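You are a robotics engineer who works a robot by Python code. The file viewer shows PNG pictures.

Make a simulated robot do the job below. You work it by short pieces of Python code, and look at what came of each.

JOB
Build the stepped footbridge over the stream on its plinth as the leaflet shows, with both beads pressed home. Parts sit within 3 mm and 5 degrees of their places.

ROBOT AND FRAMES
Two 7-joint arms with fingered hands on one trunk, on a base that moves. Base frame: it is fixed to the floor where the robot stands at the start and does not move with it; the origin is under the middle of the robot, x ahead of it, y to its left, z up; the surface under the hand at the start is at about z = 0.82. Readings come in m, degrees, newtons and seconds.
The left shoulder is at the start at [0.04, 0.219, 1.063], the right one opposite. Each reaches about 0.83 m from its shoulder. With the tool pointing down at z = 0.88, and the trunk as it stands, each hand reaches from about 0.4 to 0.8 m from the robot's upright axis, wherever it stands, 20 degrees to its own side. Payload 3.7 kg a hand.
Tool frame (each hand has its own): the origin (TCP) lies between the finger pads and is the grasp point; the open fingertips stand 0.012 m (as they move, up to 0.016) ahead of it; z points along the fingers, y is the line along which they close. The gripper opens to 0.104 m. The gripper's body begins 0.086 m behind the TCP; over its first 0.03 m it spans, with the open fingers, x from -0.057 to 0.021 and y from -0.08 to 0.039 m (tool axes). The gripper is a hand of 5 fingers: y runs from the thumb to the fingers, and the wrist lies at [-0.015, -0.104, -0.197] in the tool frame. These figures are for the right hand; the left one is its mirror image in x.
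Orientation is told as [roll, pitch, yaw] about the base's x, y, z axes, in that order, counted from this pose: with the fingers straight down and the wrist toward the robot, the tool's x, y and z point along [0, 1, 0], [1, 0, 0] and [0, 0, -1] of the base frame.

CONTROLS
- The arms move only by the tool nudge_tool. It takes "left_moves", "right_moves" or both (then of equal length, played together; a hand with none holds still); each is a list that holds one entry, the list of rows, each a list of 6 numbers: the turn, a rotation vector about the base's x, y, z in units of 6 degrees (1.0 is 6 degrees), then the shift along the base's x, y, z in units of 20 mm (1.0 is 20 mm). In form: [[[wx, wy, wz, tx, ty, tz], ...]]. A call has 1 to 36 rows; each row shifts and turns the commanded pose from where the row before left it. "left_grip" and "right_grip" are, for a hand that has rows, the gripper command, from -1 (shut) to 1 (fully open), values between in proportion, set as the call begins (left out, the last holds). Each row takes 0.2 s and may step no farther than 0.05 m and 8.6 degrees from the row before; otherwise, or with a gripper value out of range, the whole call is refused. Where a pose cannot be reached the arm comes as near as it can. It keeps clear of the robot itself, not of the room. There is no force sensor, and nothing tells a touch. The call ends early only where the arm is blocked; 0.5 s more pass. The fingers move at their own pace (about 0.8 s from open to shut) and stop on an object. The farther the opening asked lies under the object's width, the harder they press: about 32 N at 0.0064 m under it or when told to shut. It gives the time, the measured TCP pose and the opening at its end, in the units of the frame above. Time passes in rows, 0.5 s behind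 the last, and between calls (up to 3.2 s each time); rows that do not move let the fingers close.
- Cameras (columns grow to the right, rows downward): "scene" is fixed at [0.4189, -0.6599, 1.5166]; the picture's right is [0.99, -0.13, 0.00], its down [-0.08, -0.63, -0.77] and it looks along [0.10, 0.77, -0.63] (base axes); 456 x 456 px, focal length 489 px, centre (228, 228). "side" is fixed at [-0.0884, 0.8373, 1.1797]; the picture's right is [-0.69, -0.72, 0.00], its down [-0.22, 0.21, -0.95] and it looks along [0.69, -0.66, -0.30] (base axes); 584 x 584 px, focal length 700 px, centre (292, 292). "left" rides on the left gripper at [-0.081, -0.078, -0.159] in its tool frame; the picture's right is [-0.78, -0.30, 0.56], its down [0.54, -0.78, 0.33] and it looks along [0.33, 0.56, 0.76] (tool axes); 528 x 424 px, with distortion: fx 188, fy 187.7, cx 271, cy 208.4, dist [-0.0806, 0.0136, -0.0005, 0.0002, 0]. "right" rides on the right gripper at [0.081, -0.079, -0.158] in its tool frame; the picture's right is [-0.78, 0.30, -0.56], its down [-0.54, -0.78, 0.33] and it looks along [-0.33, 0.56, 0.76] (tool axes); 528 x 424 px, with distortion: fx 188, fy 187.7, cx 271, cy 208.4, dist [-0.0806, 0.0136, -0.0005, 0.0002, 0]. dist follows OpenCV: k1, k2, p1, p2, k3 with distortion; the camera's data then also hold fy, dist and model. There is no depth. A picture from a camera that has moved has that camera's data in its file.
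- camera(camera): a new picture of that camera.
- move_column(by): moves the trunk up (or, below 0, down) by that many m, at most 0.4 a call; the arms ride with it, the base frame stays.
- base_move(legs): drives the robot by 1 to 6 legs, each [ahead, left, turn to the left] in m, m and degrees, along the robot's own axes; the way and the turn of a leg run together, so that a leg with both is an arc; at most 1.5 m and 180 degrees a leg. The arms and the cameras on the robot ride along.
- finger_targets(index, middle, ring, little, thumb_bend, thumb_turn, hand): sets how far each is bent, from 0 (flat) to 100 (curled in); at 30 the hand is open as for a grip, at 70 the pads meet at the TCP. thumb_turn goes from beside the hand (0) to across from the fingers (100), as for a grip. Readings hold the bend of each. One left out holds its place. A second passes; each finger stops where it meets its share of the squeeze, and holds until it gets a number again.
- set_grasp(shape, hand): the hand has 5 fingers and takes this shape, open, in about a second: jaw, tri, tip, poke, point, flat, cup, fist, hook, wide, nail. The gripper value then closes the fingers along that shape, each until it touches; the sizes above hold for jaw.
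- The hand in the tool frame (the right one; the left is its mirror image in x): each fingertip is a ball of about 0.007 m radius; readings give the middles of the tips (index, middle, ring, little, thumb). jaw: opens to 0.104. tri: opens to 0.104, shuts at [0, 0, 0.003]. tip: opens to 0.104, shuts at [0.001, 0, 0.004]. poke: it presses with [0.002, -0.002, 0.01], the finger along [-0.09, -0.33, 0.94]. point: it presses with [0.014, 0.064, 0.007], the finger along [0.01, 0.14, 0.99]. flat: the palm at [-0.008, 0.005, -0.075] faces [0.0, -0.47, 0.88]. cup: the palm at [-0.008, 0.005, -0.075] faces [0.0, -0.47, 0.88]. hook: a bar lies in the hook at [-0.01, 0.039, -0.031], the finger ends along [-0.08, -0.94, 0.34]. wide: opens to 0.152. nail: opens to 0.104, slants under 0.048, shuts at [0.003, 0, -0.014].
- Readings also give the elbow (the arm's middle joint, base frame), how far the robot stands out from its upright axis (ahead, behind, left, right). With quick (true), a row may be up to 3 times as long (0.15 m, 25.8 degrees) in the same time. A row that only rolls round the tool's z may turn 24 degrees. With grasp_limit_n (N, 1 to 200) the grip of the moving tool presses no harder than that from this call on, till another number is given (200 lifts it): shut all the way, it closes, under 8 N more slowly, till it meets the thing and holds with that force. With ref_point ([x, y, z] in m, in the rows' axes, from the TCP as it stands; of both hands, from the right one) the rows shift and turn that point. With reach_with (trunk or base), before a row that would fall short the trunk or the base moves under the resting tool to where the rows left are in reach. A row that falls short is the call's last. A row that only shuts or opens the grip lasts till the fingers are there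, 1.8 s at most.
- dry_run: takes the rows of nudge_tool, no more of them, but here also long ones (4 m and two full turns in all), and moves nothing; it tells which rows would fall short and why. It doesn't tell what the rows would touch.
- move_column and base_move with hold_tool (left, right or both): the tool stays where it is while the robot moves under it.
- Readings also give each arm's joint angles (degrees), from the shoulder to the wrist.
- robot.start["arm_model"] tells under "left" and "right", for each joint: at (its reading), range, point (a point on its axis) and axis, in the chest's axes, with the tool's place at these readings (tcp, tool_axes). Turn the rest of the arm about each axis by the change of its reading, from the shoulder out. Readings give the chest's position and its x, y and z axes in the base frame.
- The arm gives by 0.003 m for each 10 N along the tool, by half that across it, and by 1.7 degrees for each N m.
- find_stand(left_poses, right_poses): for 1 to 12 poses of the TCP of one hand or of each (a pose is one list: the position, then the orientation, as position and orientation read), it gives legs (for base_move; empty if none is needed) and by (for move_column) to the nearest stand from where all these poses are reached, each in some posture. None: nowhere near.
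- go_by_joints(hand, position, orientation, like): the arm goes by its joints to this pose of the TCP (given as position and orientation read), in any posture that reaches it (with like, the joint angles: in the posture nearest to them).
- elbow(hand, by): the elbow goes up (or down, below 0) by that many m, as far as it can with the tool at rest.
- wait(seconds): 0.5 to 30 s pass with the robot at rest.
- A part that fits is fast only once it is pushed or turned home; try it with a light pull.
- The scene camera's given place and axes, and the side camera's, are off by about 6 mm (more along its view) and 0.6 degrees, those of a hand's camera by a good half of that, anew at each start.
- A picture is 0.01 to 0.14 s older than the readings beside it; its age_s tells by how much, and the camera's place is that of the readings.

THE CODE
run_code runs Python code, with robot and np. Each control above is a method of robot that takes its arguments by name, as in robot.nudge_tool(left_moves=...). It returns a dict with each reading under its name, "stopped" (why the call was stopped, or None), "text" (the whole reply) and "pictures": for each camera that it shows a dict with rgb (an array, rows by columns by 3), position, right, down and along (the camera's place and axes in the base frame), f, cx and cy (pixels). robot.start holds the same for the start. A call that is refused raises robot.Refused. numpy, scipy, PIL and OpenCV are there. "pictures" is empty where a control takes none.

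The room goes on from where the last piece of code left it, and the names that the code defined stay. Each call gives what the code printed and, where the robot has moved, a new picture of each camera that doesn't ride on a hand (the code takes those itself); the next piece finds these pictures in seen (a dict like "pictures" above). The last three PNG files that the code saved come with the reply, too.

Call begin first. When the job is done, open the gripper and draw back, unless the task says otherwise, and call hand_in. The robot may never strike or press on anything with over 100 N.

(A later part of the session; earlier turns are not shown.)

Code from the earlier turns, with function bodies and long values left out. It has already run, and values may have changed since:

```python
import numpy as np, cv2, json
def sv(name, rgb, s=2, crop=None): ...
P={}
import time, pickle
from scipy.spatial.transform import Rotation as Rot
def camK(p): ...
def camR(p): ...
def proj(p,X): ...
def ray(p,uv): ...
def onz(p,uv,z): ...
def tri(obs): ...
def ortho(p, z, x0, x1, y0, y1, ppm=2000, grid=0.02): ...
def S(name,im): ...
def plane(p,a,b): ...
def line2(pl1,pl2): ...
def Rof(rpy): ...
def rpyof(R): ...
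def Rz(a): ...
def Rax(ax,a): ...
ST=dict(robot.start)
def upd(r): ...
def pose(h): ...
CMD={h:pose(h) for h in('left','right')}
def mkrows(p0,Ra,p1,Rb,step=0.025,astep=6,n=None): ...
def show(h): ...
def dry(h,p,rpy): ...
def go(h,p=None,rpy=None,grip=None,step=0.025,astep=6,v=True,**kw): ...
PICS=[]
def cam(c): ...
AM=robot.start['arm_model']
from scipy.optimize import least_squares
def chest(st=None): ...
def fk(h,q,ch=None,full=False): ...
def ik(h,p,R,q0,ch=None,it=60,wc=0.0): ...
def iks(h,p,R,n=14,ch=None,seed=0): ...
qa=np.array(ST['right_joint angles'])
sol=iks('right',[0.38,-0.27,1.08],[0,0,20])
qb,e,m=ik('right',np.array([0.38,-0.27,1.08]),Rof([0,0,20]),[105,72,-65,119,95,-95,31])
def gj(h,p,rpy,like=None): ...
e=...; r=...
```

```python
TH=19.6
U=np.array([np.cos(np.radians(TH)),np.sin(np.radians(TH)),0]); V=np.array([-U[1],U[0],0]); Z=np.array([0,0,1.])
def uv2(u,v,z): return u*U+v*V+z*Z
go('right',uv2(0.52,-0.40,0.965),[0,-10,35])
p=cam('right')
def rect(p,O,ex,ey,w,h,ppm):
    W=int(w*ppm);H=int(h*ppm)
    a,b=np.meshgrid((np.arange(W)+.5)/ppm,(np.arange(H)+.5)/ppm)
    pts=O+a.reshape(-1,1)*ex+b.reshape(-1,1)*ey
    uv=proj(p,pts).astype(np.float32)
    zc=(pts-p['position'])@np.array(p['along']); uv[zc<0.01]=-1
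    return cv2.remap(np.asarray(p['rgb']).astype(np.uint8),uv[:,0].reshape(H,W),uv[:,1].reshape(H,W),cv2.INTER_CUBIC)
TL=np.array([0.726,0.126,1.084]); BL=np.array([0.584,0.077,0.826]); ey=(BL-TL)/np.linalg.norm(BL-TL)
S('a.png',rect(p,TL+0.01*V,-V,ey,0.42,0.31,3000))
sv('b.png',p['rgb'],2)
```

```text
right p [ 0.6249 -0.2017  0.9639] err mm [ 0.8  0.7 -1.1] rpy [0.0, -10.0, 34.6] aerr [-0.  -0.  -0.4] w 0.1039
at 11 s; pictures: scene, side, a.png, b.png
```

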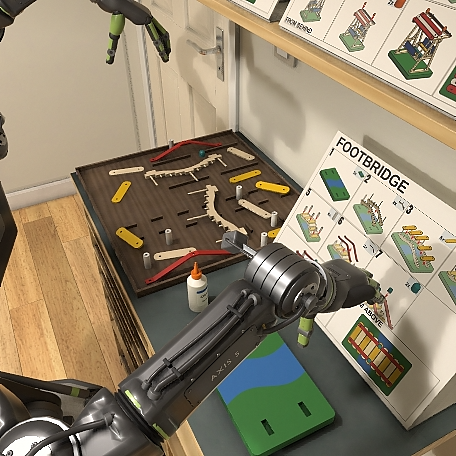

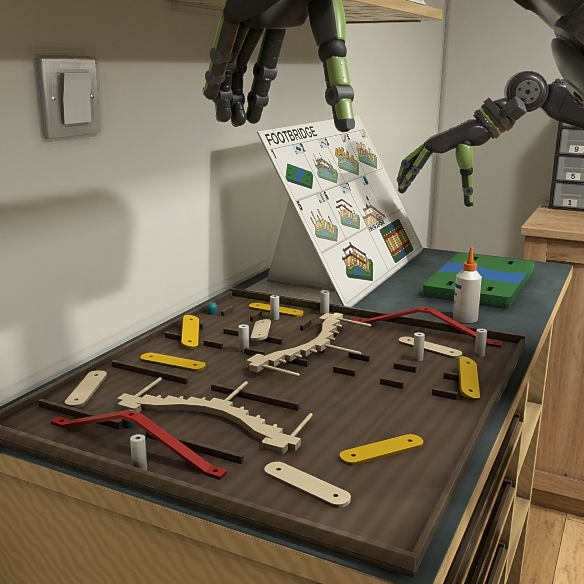

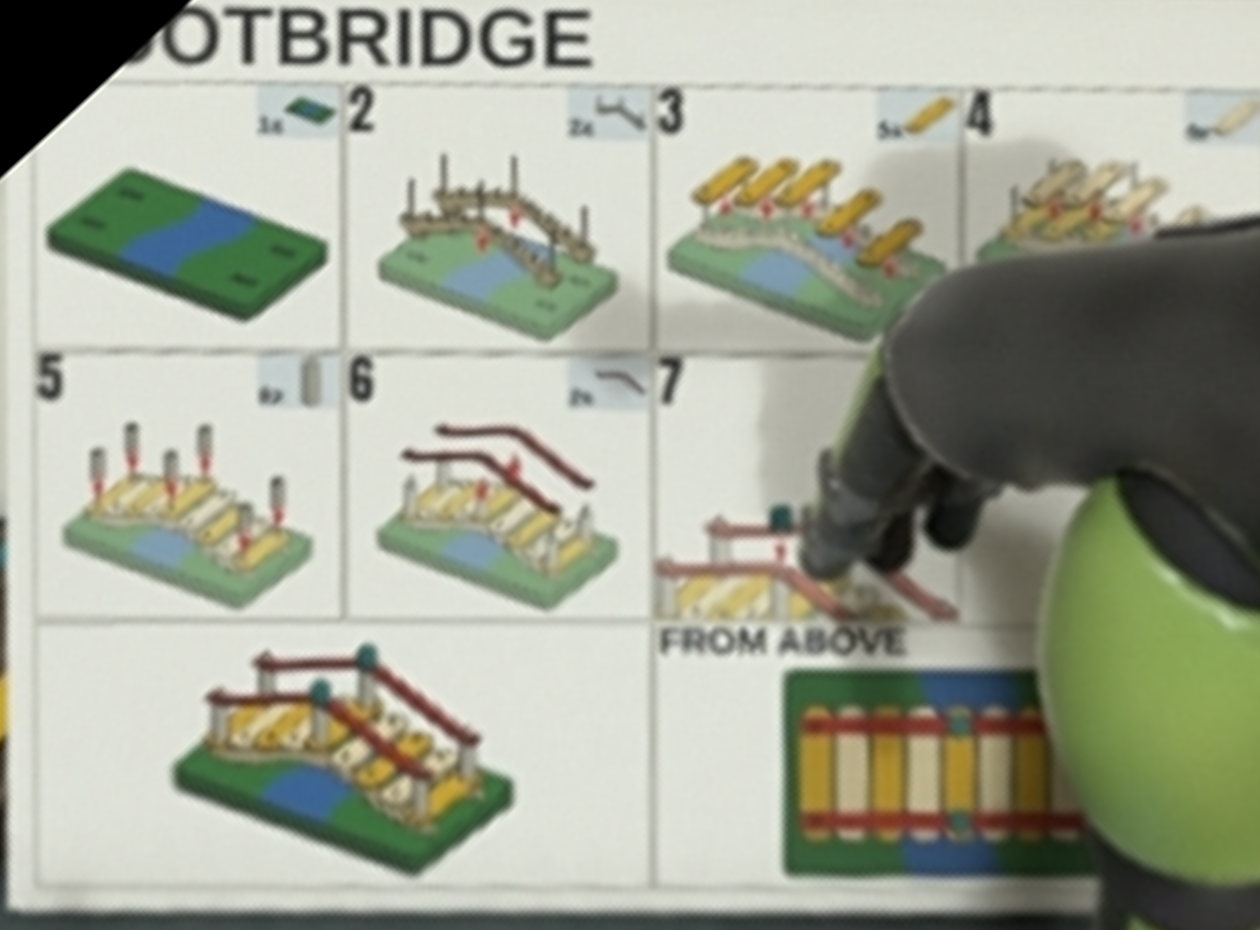

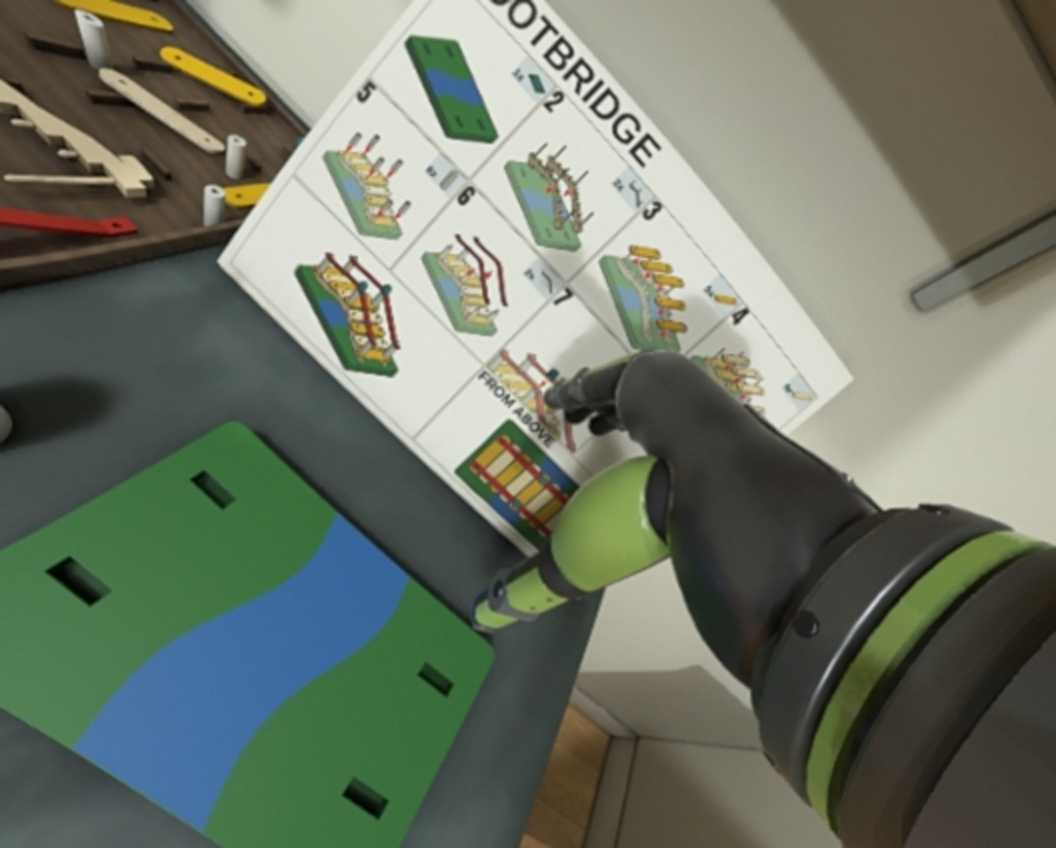

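```python
def sgo(h,p=None,rpy=None,**kw):
    p0,Ra=CMD[h]
    p=p0 if p is None else np.array(p,float)
    R=Ra if rpy is None else (Rof(rpy) if np.ndim(rpy)==1 else rpy)
    rows=mkrows(p0,Ra,p,R,0.04,8)
    t=robot.dry_run(**{h+'_moves':[rows]})['text']
    if 'would fall short' in t:
        print('NOT DONE:',t.split('\n')[0]); return None
    return go(h,p,R,**kw)
RV=[PICS[-1]]
for pos,rpy in [((0.54,-0.22,0.93),(0,0,20)),((0.50,-0.27,0.92),(0,0,60)),((0.48,-0.20,0.92),(0,0,-10)),((0.47,-0.15,1.0),(0,10,30)),((0.50,0.0,1.0),(0,0,40)),((0.50,0.12,0.94),(0,0,40)),((0.50,0.14,0.93),(0,0,75))]:
    if sgo('right',pos,rpy): RV.append(cam('right'))
def sheet(ps,name,cols=3,s=1):
    ims=[cv2.resize(np.asarray(p['rgb'] if isinstance(p,dict) else p).astype(np.uint8),None,fx=s,fy=s,interpolation=cv2.INTER_CUBIC) for p in ps]
    h=max(i.shape[0] for i in ims); w=max(i.shape[1] for i in ims); rows=(len(ims)+cols-1)//cols
    out=np.zeros((rows*h,min(cols,len(ims))*w,3),np.uint8)
    for k,i in enumerate(ims): out[k//cols*h:k//cols*h+i.shape[0],k%cols*w:k%cols*w+i.shape[1]]=i
    S(name,out)
sheet(RV[1:],'a.png')
```

```text
right p [ 0.5411 -0.2211  0.9296] err mm [ 1.1 -1.1 -0.4] rpy [0.0, 0.2, 19.8] aerr [-0.1  0.2 -0.2] w 0.1039
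right p [ 0.4991 -0.2705  0.9222] err mm [-0.9 -0.5  2.2] rpy [-0.1, -0.2, 60.1] aerr [ 0.1 -0.2  0.1] w 0.1039
right p [ 0.4797 -0.2013  0.9212] err mm [-0.3 -1.3  1.2] rpy [0.4, -0.3, -9.9] aerr [ 0.3 -0.4  0.1] w 0.1039
right p [ 0.4709 -0.1508  0.9985] err mm [ 0.9 -0.8 -1.5] rpy [-0.1, 10.0, 30.1] aerr [-0.1 -0.   0.1] w 0.1039
right p [0.5001 0.0003 1.0005] err mm [0.1 0.3 0.5] rpy [0.2, 0.1, 39.9] aerr [ 0.1  0.2 -0.1] w 0.1039
right p [0.4995 0.1184 0.9376] err mm [-0.5 -1.6 -2.4] rpy [-0.1, 0.1, 40.0] aerr [-0.1  0.   0. ] w 0.1039
right p [0.5003 0.1399 0.9295] err mm [ 0.3 -0.1 -0.5] rpy [0.1, -0.1, 75.3] aerr [0.1 0.1 0.3] w 0.1039
at 25 s; pictures: scene, side, a.png
```

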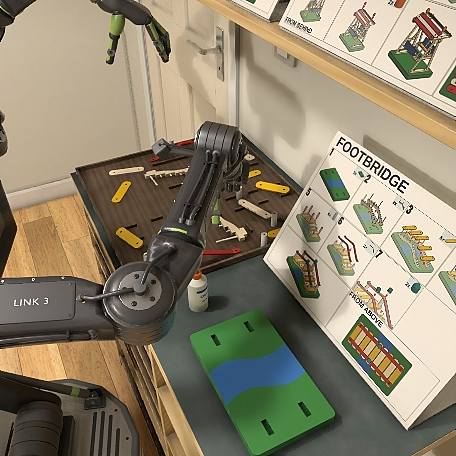

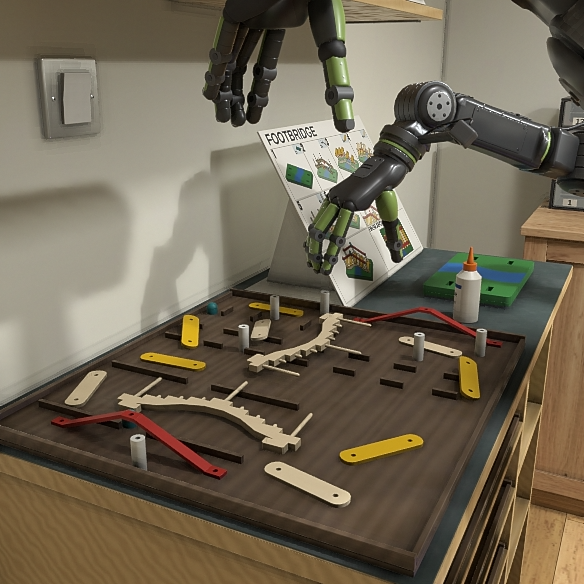

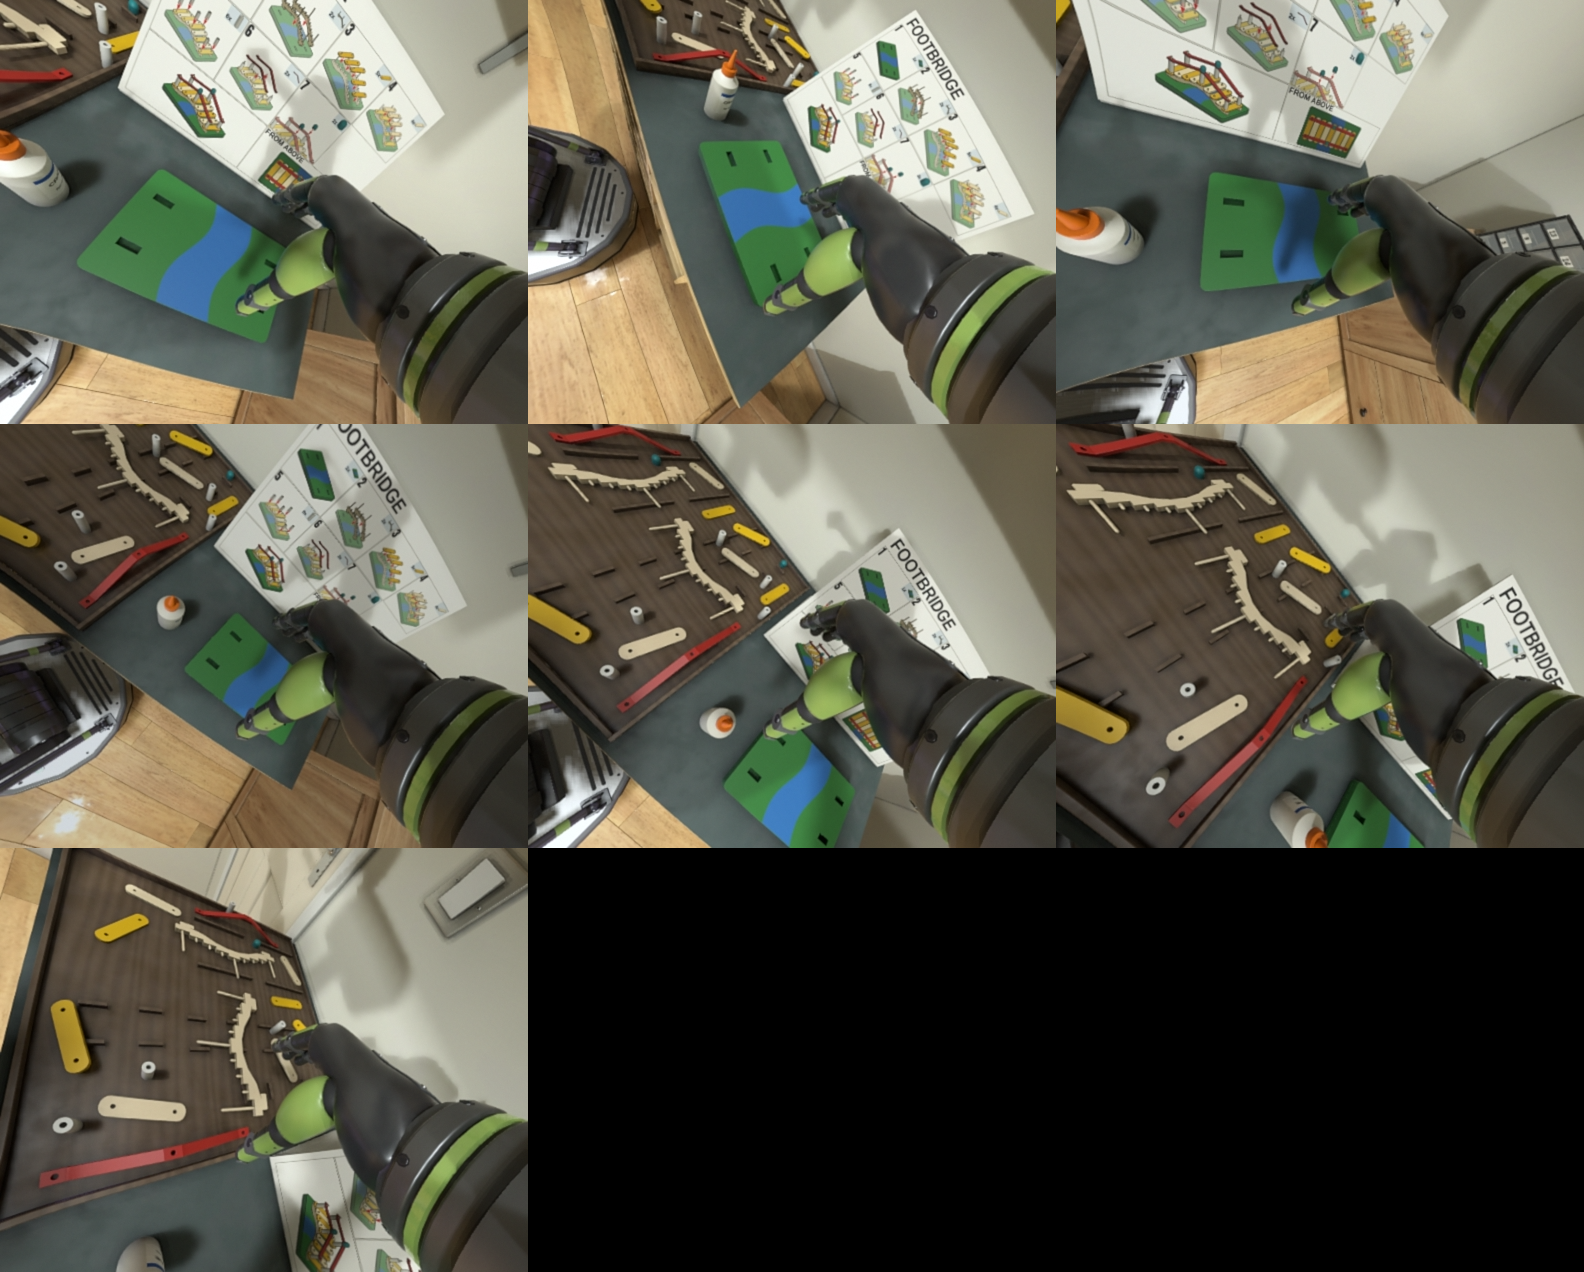

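```python
for p in RV: p['cmd']=None
cm=[(uv2(0.52,-0.40,0.965),[0,-10,35]),((0.54,-0.22,0.93),(0,0,20)),((0.50,-0.27,0.92),(0,0,60)),((0.48,-0.20,0.92),(0,0,-10)),((0.47,-0.15,1.0),(0,10,30)),((0.50,0.0,1.0),(0,0,40)),((0.50,0.12,0.94),(0,0,40)),((0.50,0.14,0.93),(0,0,75))]
for p,(a,b) in zip(RV,cm): p['cmd']=(np.array(a),Rof(b))
def cam(c):
    r=upd(robot.camera(camera=c)); p=dict(r['pictures'][c]); p['name']=c; p['st']=dict(ST); p['id']=len(PICS); p['cmd']=CMD.get(c); PICS.append(p); return p
go('right',(0.48,0.05,1.03),(0,0,40)); go('right',(0.42,-0.32,1.03),(0,0,30))
LV=[]
for pos,rpy in [((0.40,0.42,1.0),(0,0,0)),((0.42,0.44,0.92),(0,0,10)),((0.50,0.50,0.92),(0,0,20)),((0.56,0.40,0.92),(0,0,0)),((0.63,0.30,0.92),(0,0,0)),((0.62,0.26,0.92),(0,0,-35)),((0.50,0.28,0.92),(0,0,-20)),((0.45,0.20,0.92),(0,0,-50)),((0.45,0.33,0.92),(0,0,-60))]:
    if sgo('left',pos,rpy): LV.append(cam('left'))
sheet(LV,'a.png'); show('left')
```

```text
right p [0.4805 0.0496 1.0301] err mm [ 0.5 -0.4  0.1] rpy [0.0, -0.2, 39.9] aerr [ 0.1 -0.2 -0.1] w 0.1039
right p [ 0.42   -0.3221  1.0304] err mm [ 0.  -2.1  0.4] rpy [0.1, -0.2, 29.9] aerr [ 0.2 -0.1 -0.1] w 0.1039
left p [0.399  0.4173 1.0034] err mm [-1.  -2.7  3.4] rpy [-0.1, -0.1, 0.0] aerr [-0.1 -0.1 -0. ] w 0.1039
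left p [0.4199 0.4394 0.9208] err mm [-0.1 -0.6  0.8] rpy [0.2, 0.3, 9.9] aerr [ 0.1  0.3 -0.1] w 0.1039
left p [0.4992 0.4989 0.9215] err mm [-0.8 -1.1  1.5] rpy [0.3, 0.4, 19.8] aerr [ 0.1  0.5 -0.2] w 0.1039
left p [0.5608 0.3982 0.9231] err mm [ 0.8 -1.8  3.1] rpy [0.2, 0.1, 0.1] aerr [0.2 0.1 0.1] w 0.1039
left p [0.6312 0.2972 0.923 ] err mm [ 1.2 -2.8  3. ] rpy [0.2, 0.1, 0.2] aerr [0.2 0.1 0.2] w 0.1039
left p [0.6205 0.2574 0.9235] err mm [ 0.5 -2.6  3.5] rpy [0.5, 0.0, -35.2] aerr [ 0.4 -0.3 -0.2] w 0.1039
left p [0.5004 0.2794 0.9227] err mm [ 0.4 -0.6  2.7] rpy [0.2, 0.3, -20.1] aerr [ 0.3  0.2 -0.1] w 0.1039
left p [0.4482 0.1981 0.9228] err mm [-1.8 -1.9  2.8] rpy [0.5, 0.2, -50.1] aerr [ 0.5 -0.3 -0.1] w 0.1039
left p [0.4511 0.3285 0.9215] err mm [ 1.1 -1.5  1.5] rpy [0.3, 0.2, -60.1] aerr [ 0.3 -0.2 -0.1] w 0.1039
left p [0.4511 0.3285 0.9215] rpy [0.3, 0.2, -60.1] w 0.1039 q [46.3, 60.5, -17.8, 98.9, 94.5, -93.2, -32.9] t 45.7
at 46 s; pictures: scene, side, a.png
```

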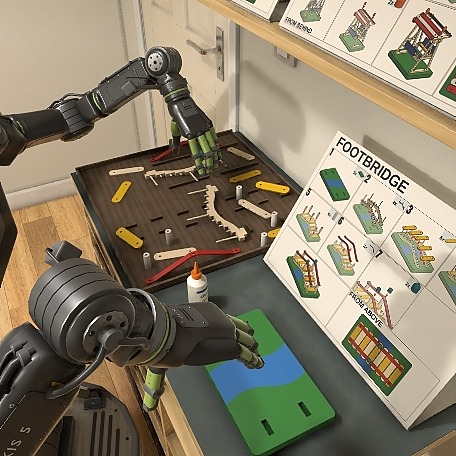

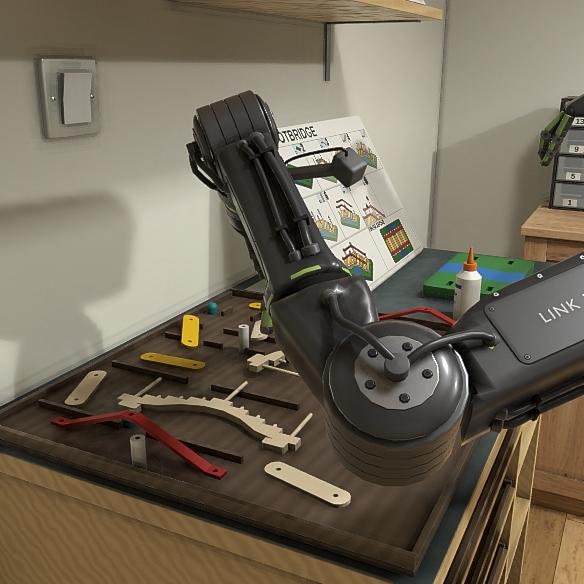

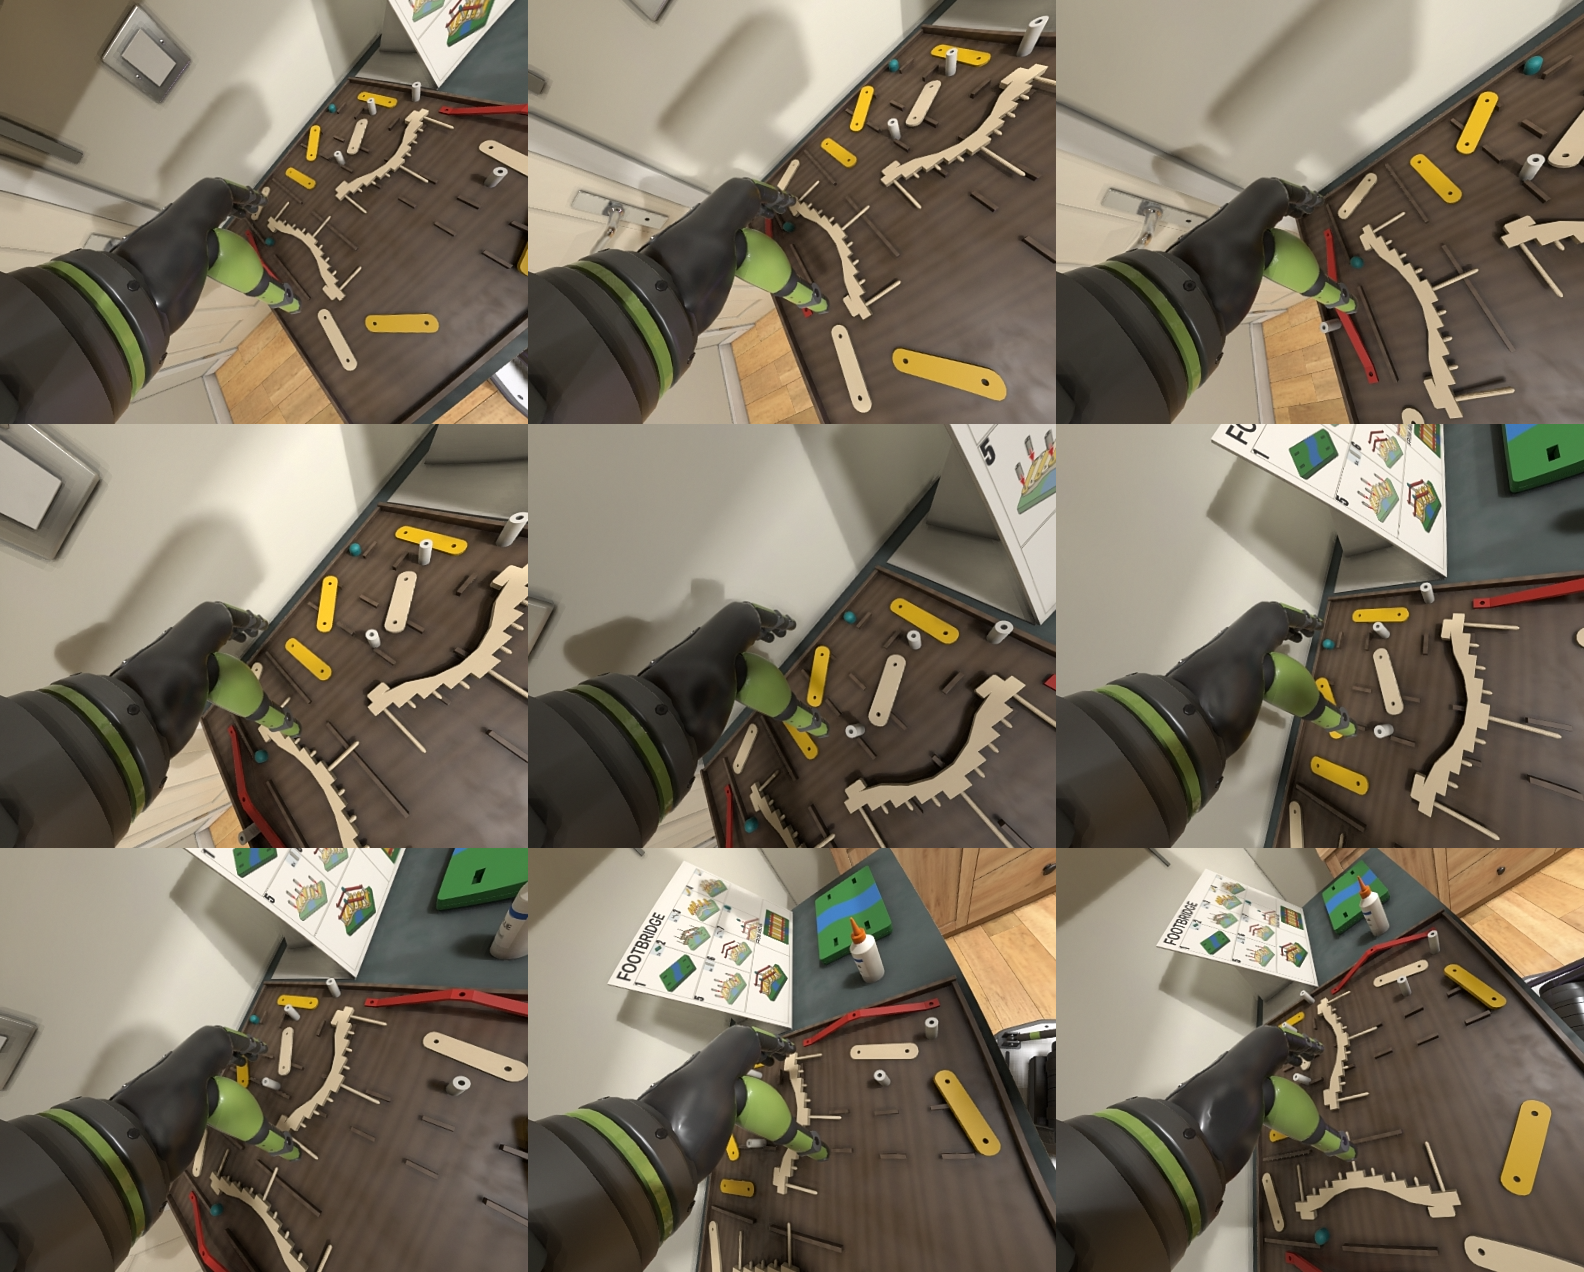

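```python
o1={'N1a':(185,285),'N1b':(108,355),'Y1a':(311,280),'Y1b':(351,376),'Y2a':(472,183),'Y2b':(409,276),'N2a':(601,293),'N2b':(530,359),'Y3a':(677,191),'Y3b':(709,289),
'N3a':(762,587),'N3b':(772,689),'Y4a':(722,760),'Y4b':(635,821),'Y5a':(323,815),'Y5b':(421,847),'N4a':(215,765),'N4b':(226,868),
'S1':(478,345),'S2':(668,241),'S3':(787,300),'S4':(721,643),'S5':(839,722),'S6':(43,604),'R1a':(781,432),'R1m':(860,559),'R1b':(883,722),'R2m':(73,537),'R2b':(146,703),'R2a':(53,405)}
X0={}
for k,(c,r) in o1.items():
    uv=proj(P['left'],[0.8-r/1600,0.6-c/1600,0.825])
    z=0.858 if k[0]=='S' or k[-1]=='m' else (0.833 if k[:2] in('Y2','N2','Y4') else 0.827)
    X0[k]=onz(P['left'],uv,z)[0]
def patch(p,X,half=0.012,ppm=4000,ex=np.array([0,-1.,0]),ey=np.array([-1.,0,0])):
    return rect(p,X-half*ex-half*ey,ex,ey,2*half,2*half,ppm)
from scipy import ndimage as ndi
def hole(p,X,search=0.007,rh=0.0024,ring=0.0042):
    uv=proj(p,X)[0]; H,W=p['rgb'].shape[:2]
    if not(8<uv[0]<W-8 and 8<uv[1]<H-8) or (X-p['position'])@p['along']<0.05: return None
    ppm=4000; half=search+0.006
    im=patch(p,X,half,ppm).astype(float).max(2); n=im.shape[0]
    yy,xx=np.mgrid[-24:25,-24:25]/ppm; rr=np.hypot(xx,yy)
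    kin=(rr<rh*0.7).astype(float); kin/=kin.sum()
    inn=cv2.filter2D(im,-1,kin)
    sm=cv2.GaussianBlur(im,(0,0),2)
    rings=np.array([ndi.shift(sm,(ring*ppm*np.sin(a),ring*ppm*np.cos(a)),order=1,mode='nearest') for a in np.arange(8)*np.pi/4])
    sc=(rings.min(0)-inn)/(rings.mean(0)+20)
    Y,Xx=np.mgrid[:n,:n]; d=np.hypot(Y-n/2+.5,Xx-n/2+.5)/ppm; sc[d>search]=-1
    i,j=np.unravel_index(sc.argmax(),sc.shape)
    if sc[i,j]<0.12: return None
    bg=np.median(rings[:,i,j]); ci,cj=float(i),float(j)
    for _ in range(4):
        w=np.clip(bg*0.9-im,0,None)*(np.hypot(Y-ci,Xx-cj)<(ring-0.0008)*ppm)
        ci,cj=(w*Y).sum()/w.sum(),(w*Xx).sum()/w.sum()
    Xh=X+np.array([-(ci+.5)/ppm+half,-(cj+.5)/ppm+half,0])
    return proj(p,Xh)[0],sc[i,j]
for h in('left','right'): P[h]['name']=h; P[h]['st']=dict(robot.start); P[h]['cmd']=None
VIEWS=[P['left']]+LV+[P['right']]+RV
OBS=[]
for vi,p in enumerate(VIEWS):
    for k,X in X0.items():
        d=X-p['position']
        if -d[2]/np.linalg.norm(d)<0.55: continue
        r=hole(p,X,0.009)
        if r: OBS.append((vi,k,r[0],r[1]))
print(len(OBS),[sum(o[0]==i for o in OBS) for i in range(len(VIEWS))])
for k in X0:
    ob=[(VIEWS[o[0]],o[2]) for o in OBS if o[1]==k]
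    if len(ob)>1:
        X,res=tri(ob); print(k,len(ob),X,np.abs(res).max())
```

```text
245 [24, 19, 17, 11, 15, 13, 12, 16, 13, 17, 19, 3, 3, 1, 0, 15, 16, 18, 13]
N1a 8 [0.6195 0.481  0.8291] 3.2
N1b 5 [0.5762 0.526  0.8322] 2.8
Y1a 10 [0.6222 0.4029 0.829 ] 2.8
Y1b 12 [0.5634 0.3793 0.8271] 2.1
Y2a 11 [0.6753 0.3039 0.8358] 1.4
Y2b 13 [0.6242 0.3428 0.8298] 1.8
N2a 9 [0.6154 0.2226 0.8276] 2.1
N2b 12 [0.57   0.2683 0.8348] 3.0
Y3a 8 [0.6806 0.1756 0.8258] 1.6
Y3b 13 [0.6177 0.1551 0.8269] 7.4
N3a 10 [0.4328 0.1203 0.8248] 5.1
N3b 9 [0.3685 0.1129 0.8255] 8.4
Y4a 8 [0.3217 0.1484 0.8376] 5.8
Y4b 5 [0.2865 0.2008 0.8315] 7.4
Y5a 5 [0.29   0.395  0.8279] 6.7
Y5b 5 [0.2696 0.3343 0.8269] 6.8
N4a 5 [0.3209 0.4619 0.8295] 7.8
N4b 3 [0.2574 0.4573 0.8268] 0.4
S1 14 [0.5634 0.3    0.8572] 2.9
S2 10 [0.6268 0.1886 0.8549] 1.9
S3 12 [0.5901 0.1199 0.8556] 3.2
S4 10 [0.3895 0.1573 0.8555] 6.9
S5 7 [0.3428 0.0876 0.8565] 5.9
S6 3 [0.411  0.5547 0.8569] 0.7
R1a 11 [0.5287 0.1094 0.8265] 3.8
R1m 9 [0.4382 0.0759 0.8574] 6.6
R1b 7 [0.3462 0.0441 0.8265] 5.1
R2m 2 [0.4524 0.5248 0.87  ] 0.2
R2b 4 [0.3569 0.5062 0.8302] 3.2
R2a 5 [0.5421 0.5579 0.8341] 2.3
at 46 s; pictures: none, as the robot has not moved
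```

```python
def toolpose(p):
    h=p['name']; return np.array(p['st'][h+'_position'],float),Rof(p['st'][h+'_orientation'])
for h,ps in(('left',LV),('right',RV)):
    a=[];b=[]
    for p in ps:
        t,R=toolpose(p); a.append(R.T@(p['position']-t)); b.append(Rot.from_matrix(R.T@camR(p)).as_rotvec())
    print(h,np.mean(a,0),np.std(a,0),np.mean(b,0),np.degrees(np.std(b,0)))
    globals()['M0_'+h]=(np.mean(a,0),Rot.from_rotvec(np.mean(b,0)).as_matrix())
def mkcam(p,pos,R,intr=None):
    q=dict(p); q['position']=pos; q['right'],q['down'],q['along']=R[:,0],R[:,1],R[:,2]
    if intr is not None:
        q['f']=p['f']*(1+intr[0]); q['fy']=p['fy']*(1+intr[0]); q['cx']=p['cx']+intr[1]; q['cy']=p['cy']+intr[2]; d=np.array(p['dist']).copy(); d[0]+=intr[3]; d[1]+=intr[4]; q['dist']=d
    return q
def adj(p,m,dv=np.zeros(6),intr=None):
    # m: mount corr in camera frame (t, rotvec); dv: pose corr about the TCP in base frame
    R=camR(p); pos=p['position']+R@m[:3]; R=R@Rot.from_rotvec(m[3:]).as_matrix()
    t=toolpose(p)[0]; dR=Rot.from_rotvec(dv[3:]).as_matrix()
    return mkcam(p,t+dv[:3]+dR@(pos-t),dR@R,intr)
keys=list(X0)
def BA(VIEWS,OBS,X0,useintr=False,sp=0.001,sr=0.15):
    keys=list(X0); nv=len(VIEWS); ki={k:i for i,k in enumerate(keys)}
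    byv=[( [ki[o[1]] for o in OBS if o[0]==i], np.array([o[2] for o in OBS if o[0]==i])) for i in range(nv)]
    def un(x): return {'left':x[:6],'right':x[6:12]},{'left':x[12:17],'right':x[17:22]},x[22:22+6*nv].reshape(nv,6),x[22+6*nv:].reshape(-1,3)
    def f(x,raw=False):
        m,it,dv,X=un(x); out=[]
        for i,p in enumerate(VIEWS):
            if len(byv[i][0])==0: continue
            q=adj(p,m[p['name']],dv[i],it[p['name']] if useintr else None)
            out.append((proj(q,X[byv[i][0]])-byv[i][1]).ravel()/0.3)
        if raw: return np.concatenate(out)*0.3
        out.append((dv/np.r_[[sp]*3,[np.radians(sr)]*3]).ravel())
        out.append(x[:12]/np.r_[[0.004]*3,[0.01]*3,[0.004]*3,[0.01]*3]); out.append(x[12:22]/np.r_[.02,3,3,.02,.01,.02,3,3,.02,.01])
        out.append(((X-np.array(list(X0.values())))/0.05).ravel())
        return np.concatenate(out)
    x=np.r_[np.zeros(22+6*nv),np.array(list(X0.values())).ravel()]
    s=least_squares(f,x,loss='soft_l1',f_scale=2.5,x_scale='jac',max_nfev=25)
    r=f(s.x,True); print('rms',r.std(),'med',np.median(np.abs(r)),'max',np.abs(r).max(),'cost',s.cost)
    m,it,dv,X=un(s.x); return m,it,dv,dict(zip(keys,X))
t0=time.time()
m,it,dv,X1=BA(VIEWS,OBS,X0)
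for h in m: print(h,m[h][:3]*1000,np.degrees(m[h][3:]))
print(np.c_[dv[:,:3]*1000,np.degrees(dv[:,3:])].round(2))
m2,it2,dv2,X2=BA(VIEWS,OBS,X0,True)
for h in m: print(h,m2[h][:3]*1000,np.degrees(m2[h][3:]),it2[h])
print(time.time()-t0)
```

```text
left [-0.0801 -0.0785 -0.1593] [0.0009 0.001  0.0008] [-0.6735 -0.6718 -2.5074] [0.0931 0.0841 0.0829]
right [ 0.0809 -0.0788 -0.1594] [0.0008 0.0012 0.0005] [-0.6735  0.6719  2.5074] [0.1785 0.156  0.0814]
rms 0.3533748824572448 med 0.05711729041314584 max 6.971983567116156 cost 118.34300446397981
left [ 0.9759 -1.4232 -3.7312] [-0.0461  0.3203 -0.3673]
right [ 1.1814 -2.3685  2.5367] [-0.1318  0.0703 -0.3799]
[[ 0.4   0.02 -0.24 -0.02 -0.05 -0.03]
 [ 0.83  0.03 -0.31 -0.01  0.03  0.04]
 [-0.26 -0.24  0.37 -0.02 -0.05 -0.08]
 [-0.66  0.08  0.71 -0.04  0.06  0.02]
 [-0.06  0.84 -0.17  0.04  0.02 -0.06]
 [-0.12  0.35  0.51  0.    0.05  0.03]
 [ 0.9  -0.26  0.42 -0.01 -0.03  0.06]
 [-1.78 -1.18 -0.59 -0.01 -0.   -0.04]
 [ 0.09 -1.3  -0.08  0.01 -0.02  0.08]
 [-0.13  1.17 -0.43 -0.04 -0.01  0.01]
 [-0.29 -0.28  0.28  0.02  0.04  0.04]
 [ 0.25 -0.11 -0.71 -0.06 -0.04  0.06]
 [-0.62  0.23  0.61  0.    0.05 -0.13]
 [-0.61 -0.49 -0.56 -0.09 -0.01  0.11]
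 [-0.   -0.    0.   -0.   -0.    0.  ]
 [ 0.64  1.26  0.65  0.23  0.01  0.04]
 [ 0.56  0.13 -0.39 -0.05 -0.05 -0.04]
 [ 0.32 -0.15 -0.22 -0.   -0.01  0.06]
 [ 0.32 -0.01  0.13  0.01 -0.03 -0.19]]
rms 0.3521155945724969 med 0.049738285478170496 max 6.9942573774393395 cost 113.993024144087
left [ 0.9758 -1.6825 -3.8979] [ 0.1018  0.2115 -0.3711] [ 0.0003 -0.5084 -0.7217 -0.0006  0.0001]
right [ 0.4687 -2.7663  2.0896] [-0.0648  0.1021 -0.381 ] [ 0.0026 -0.1886 -0.5617 -0.001   0.0004]
21.888380527496338
at 46 s; pictures: none, as the robot has not moved
```

```python
for h,ps in(('left',LV),('right',RV)):
    rows=[]
    for p in ps:
        i=[j for j,q in enumerate(VIEWS) if q is p][0]
        if sum(o[0]==i for o in OBS)<10: continue
        q=adj(p,m[h],dv[i]); Rc=camR(q); 
        t,R=toolpose(p); tc,Rcmd=p['cmd']
        tf,Rf=fk(h,p['st'][h+'_joint angles'],chest(p['st']))
        rows.append(np.r_[R.T@(q['position']-t),Rcmd.T@(q['position']-tc),Rf.T@(q['position']-tf)]*1000)
        Mt,MR=globals()['M0_'+h]; Rt=Rc@(MR@Rot.from_rotvec(m[h][3:]).as_matrix()).T; tt=q['position']-Rt@(Mt+MR@m[h][:3])
        print(h,'true-read',((tt-t)*1000).round(1),np.degrees(Rot.from_matrix(Rt@R.T).as_rotvec()).round(2),'true-cmd',((tt-tc)*1000).round(1),np.degrees(Rot.from_matrix(Rt@Rcmd.T).as_rotvec()).round(2),'true-fk',((tt-tf)*1000).round(1), p['st']['chest position'])
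    print(np.std(rows,0))
for k in X1: print(k,X1[k],end='; ')
print()
for n in ['N1','N2','N3','N4','Y1','Y2','Y3','Y4','Y5','R1','R2']: print(n,np.linalg.norm(X1[n+'a']-X1[n+'b']).round(4),end=' ')
```

```text
left true-read [ 0.8  0.7 -0.7] [ 0.07  0.08 -0.05] true-cmd [-0.2 -2.   2.7] [-0.03 -0.02 -0.05] true-fk [ 0.8  1.3 -3.1] [0.0002, 0.0009, 1.0651]
left true-read [-0.1 -0.2  0.9] [-0.16  0.04 -0.01] true-cmd [-0.2 -0.8  1.7] [-0.02  0.37 -0.12] true-fk [ 1.4  0.3 -1.6] [0.0005, 0.0011, 1.0651]
left true-read [ 0.9  0.6 -0.3] [ 0.01 -0.03 -0.02] true-cmd [ 0.1 -0.5  1.2] [ 0.15  0.44 -0.23] true-fk [ 1.5  2.1 -2.2] [0.0007, 0.0, 1.0639]
left true-read [-0.5  0.4 -0.3] [ 0.09  0.02 -0.03] true-cmd [ 0.3 -1.4  2.8] [0.29 0.12 0.07] true-fk [ 1.6  0.5 -1.6] [0.0009, 0.0006, 1.0634]
left true-read [0.4 1.1 0.6] [ 0.06 -0.05 -0.  ] true-cmd [ 1.6 -1.7  3.6] [0.26 0.05 0.2 ] true-fk [ 1.6  3.  -0.4] [0.0018, -0.0014, 1.0632]
left true-read [-0.3  0.6 -0.8] [-0.02  0.06 -0.01] true-cmd [ 0.2 -2.   2.7] [ 0.39 -0.23 -0.21] true-fk [ 0.5  2.  -0.6] [0.0017, -0.0012, 1.0632]
left true-read [ 0.1 -1.4  0.9] [ 0.02 -0.09  0.02] true-cmd [ 0.5 -2.   3.6] [ 0.31  0.12 -0.08] true-fk [-0.5  1.5 -1.8] [0.0022, -0.0008, 1.0623]
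left true-read [-0.2  0.3 -0. ] [-0.02  0.07  0.17] true-cmd [-2.  -1.6  2.8] [ 0.46 -0.19  0.07] true-fk [-0.3  2.2 -1.6] [0.002, -0.0009, 1.0623]
left true-read [-2.4  0.9  0.2] [ 0.   -0.01 -0.01] true-cmd [-1.3 -0.6  1.7] [ 0.33 -0.17 -0.12] true-fk [-1.9  2.1 -2.4] [0.0019, -0.0003, 1.0623]
[0.8491 0.8422 0.6372 0.8677 0.6639 0.6972 0.9234 1.7794 0.7736]
right true-read [-1.2  0.3  1.1] [ 0.13  0.17 -0.06] true-cmd [-0.3 -0.5 -0.4] [0.05 0.12 0.06] true-fk [ 0.5  1.8 -1. ] [0.0006, 0.0016, 1.0686]
right true-read [-0.3  0.8 -1.2] [0.01 0.13 0.12] true-cmd [-0.2  1.1 -0.7] [0.1  0.33 0.02] true-fk [1.2 3.4 0. ] [0.0006, 0.0011, 1.068]
right true-read [ 0.8  1.4 -0. ] [ 0.09 -0.02  0.03] true-cmd [ 0.3 -0.2 -2.4] [-0.05 -0.01  0.03] true-fk [ 1.2  2.8 -1.2] [0.0006, 0.0016, 1.068]
right true-read [ 0.6 -0.2 -0.2] [ 0.12 -0.02 -0.3 ] true-cmd [ 0.9 -0.3 -0.7] [0.24 0.05 0.  ] true-fk [ 0.9  1.8 -2.2] [0.0015, 0.0027, 1.0695]
[0.2527 0.7559 0.8437 0.4904 0.6411 0.9565 0.8346 0.6061 0.8144]
N1a [0.6174 0.4779 0.8295]; N1b [0.5742 0.525  0.83  ]; Y1a [0.6205 0.3999 0.8297]; Y1b [0.5615 0.3749 0.8299]; Y2a [0.6723 0.2999 0.8401]; Y2b [0.622  0.3388 0.8327]; N2a [0.6127 0.2191 0.8321]; N2b [0.5683 0.2648 0.8375]; Y3a [0.6783 0.1719 0.8295]; Y3b [0.6176 0.1514 0.8298]; N3a [0.4324 0.1181 0.8292]; N3b [0.3687 0.1109 0.8291]; Y4a [0.3226 0.1464 0.8396]; Y4b [0.2855 0.1981 0.8334]; Y5a [0.289  0.3913 0.8299]; Y5b [0.269  0.3305 0.83  ]; N4a [0.3197 0.4585 0.8304]; N4b [0.256  0.4513 0.829 ]; S1 [0.5616 0.2968 0.8596]; S2 [0.6244 0.1852 0.8593]; S3 [0.5892 0.1164 0.859 ]; S4 [0.3895 0.1547 0.8591]; S5 [0.3436 0.0854 0.859 ]; S6 [0.4092 0.549  0.8591]; R1a [0.5284 0.1068 0.8293]; R1m [0.438  0.0745 0.8612]; R1b [0.3475 0.0419 0.8279]; R2m [0.4487 0.5303 0.8622]; R2b [0.3575 0.5017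 0.8302]; R2a [0.5402 0.5596 0.8298]; 
N1 0.0639 N2 0.0639 N3 0.064 N4 0.0641 Y1 0.064 Y2 0.064 Y3 0.0641 Y4 0.0639 Y5 0.064 R1 0.1922 R2 0.1917
at 46 s; pictures: none, as the robot has not moved
```

```python
MNT=m
CV=[adj(p,m[p['name']],dv[i]) for i,p in enumerate(VIEWS)]
def orthoG(p,O,ex,ey,x0,x1,y0,y1,ppm=5000,grid=0.01,lab=True):
    # image right=ex, up=ey
    im=rect(p,O+x0*ex+y1*ey,ex,-ey,x1-x0,y1-y0,ppm)
    if grid:
        for gx in np.arange(np.ceil(x0/grid-1e-9)*grid,x1,grid):
            c=int(round((gx-x0)*ppm))
            if lab: cv2.putText(im,'%d'%round(gx*1000),(c-10,10),0,0.35,(255,255,255),1)
            for gy in np.arange(np.ceil(y0/grid-1e-9)*grid,y1,grid):
                cv2.drawMarker(im,(c,int(round((y1-gy)*ppm))),(0,255,255),cv2.MARKER_CROSS,4,1)
        if lab:
            for gy in np.arange(np.ceil(y0/grid-1e-9)*grid,y1,grid): cv2.putText(im,'%d'%round(gy*1000),(0,int((y1-gy)*ppm)+4),0,0.35,(255,255,255),1)
    return im
ex=np.array([0.192,0.068,0]); ex/=np.linalg.norm(ex); ey=np.array([ex[1],-ex[0],0])
O=np.array([0.452,0.425,0.834])
ims=[orthoG(CV[i],O,-ex,ey,-0.125,0.125,-0.06,0.06,5000) for i in (3,9)]
sheet(ims,'a.png',1)
ex2=np.array([0.05,-0.19,0]); ex2/=np.linalg.norm(ex2); ey2=np.array([ex2[1],-ex2[0],0])
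O2=np.array([0.487,0.23,0.842])
ims=[orthoG(CV[i],O2,-ex2,ey2,-0.125,0.125,-0.06,0.06,5000) for i in (6,7)]
sheet(ims,'b.png',1)
```

```text
at 46 s; pictures: a.png, b.png
```

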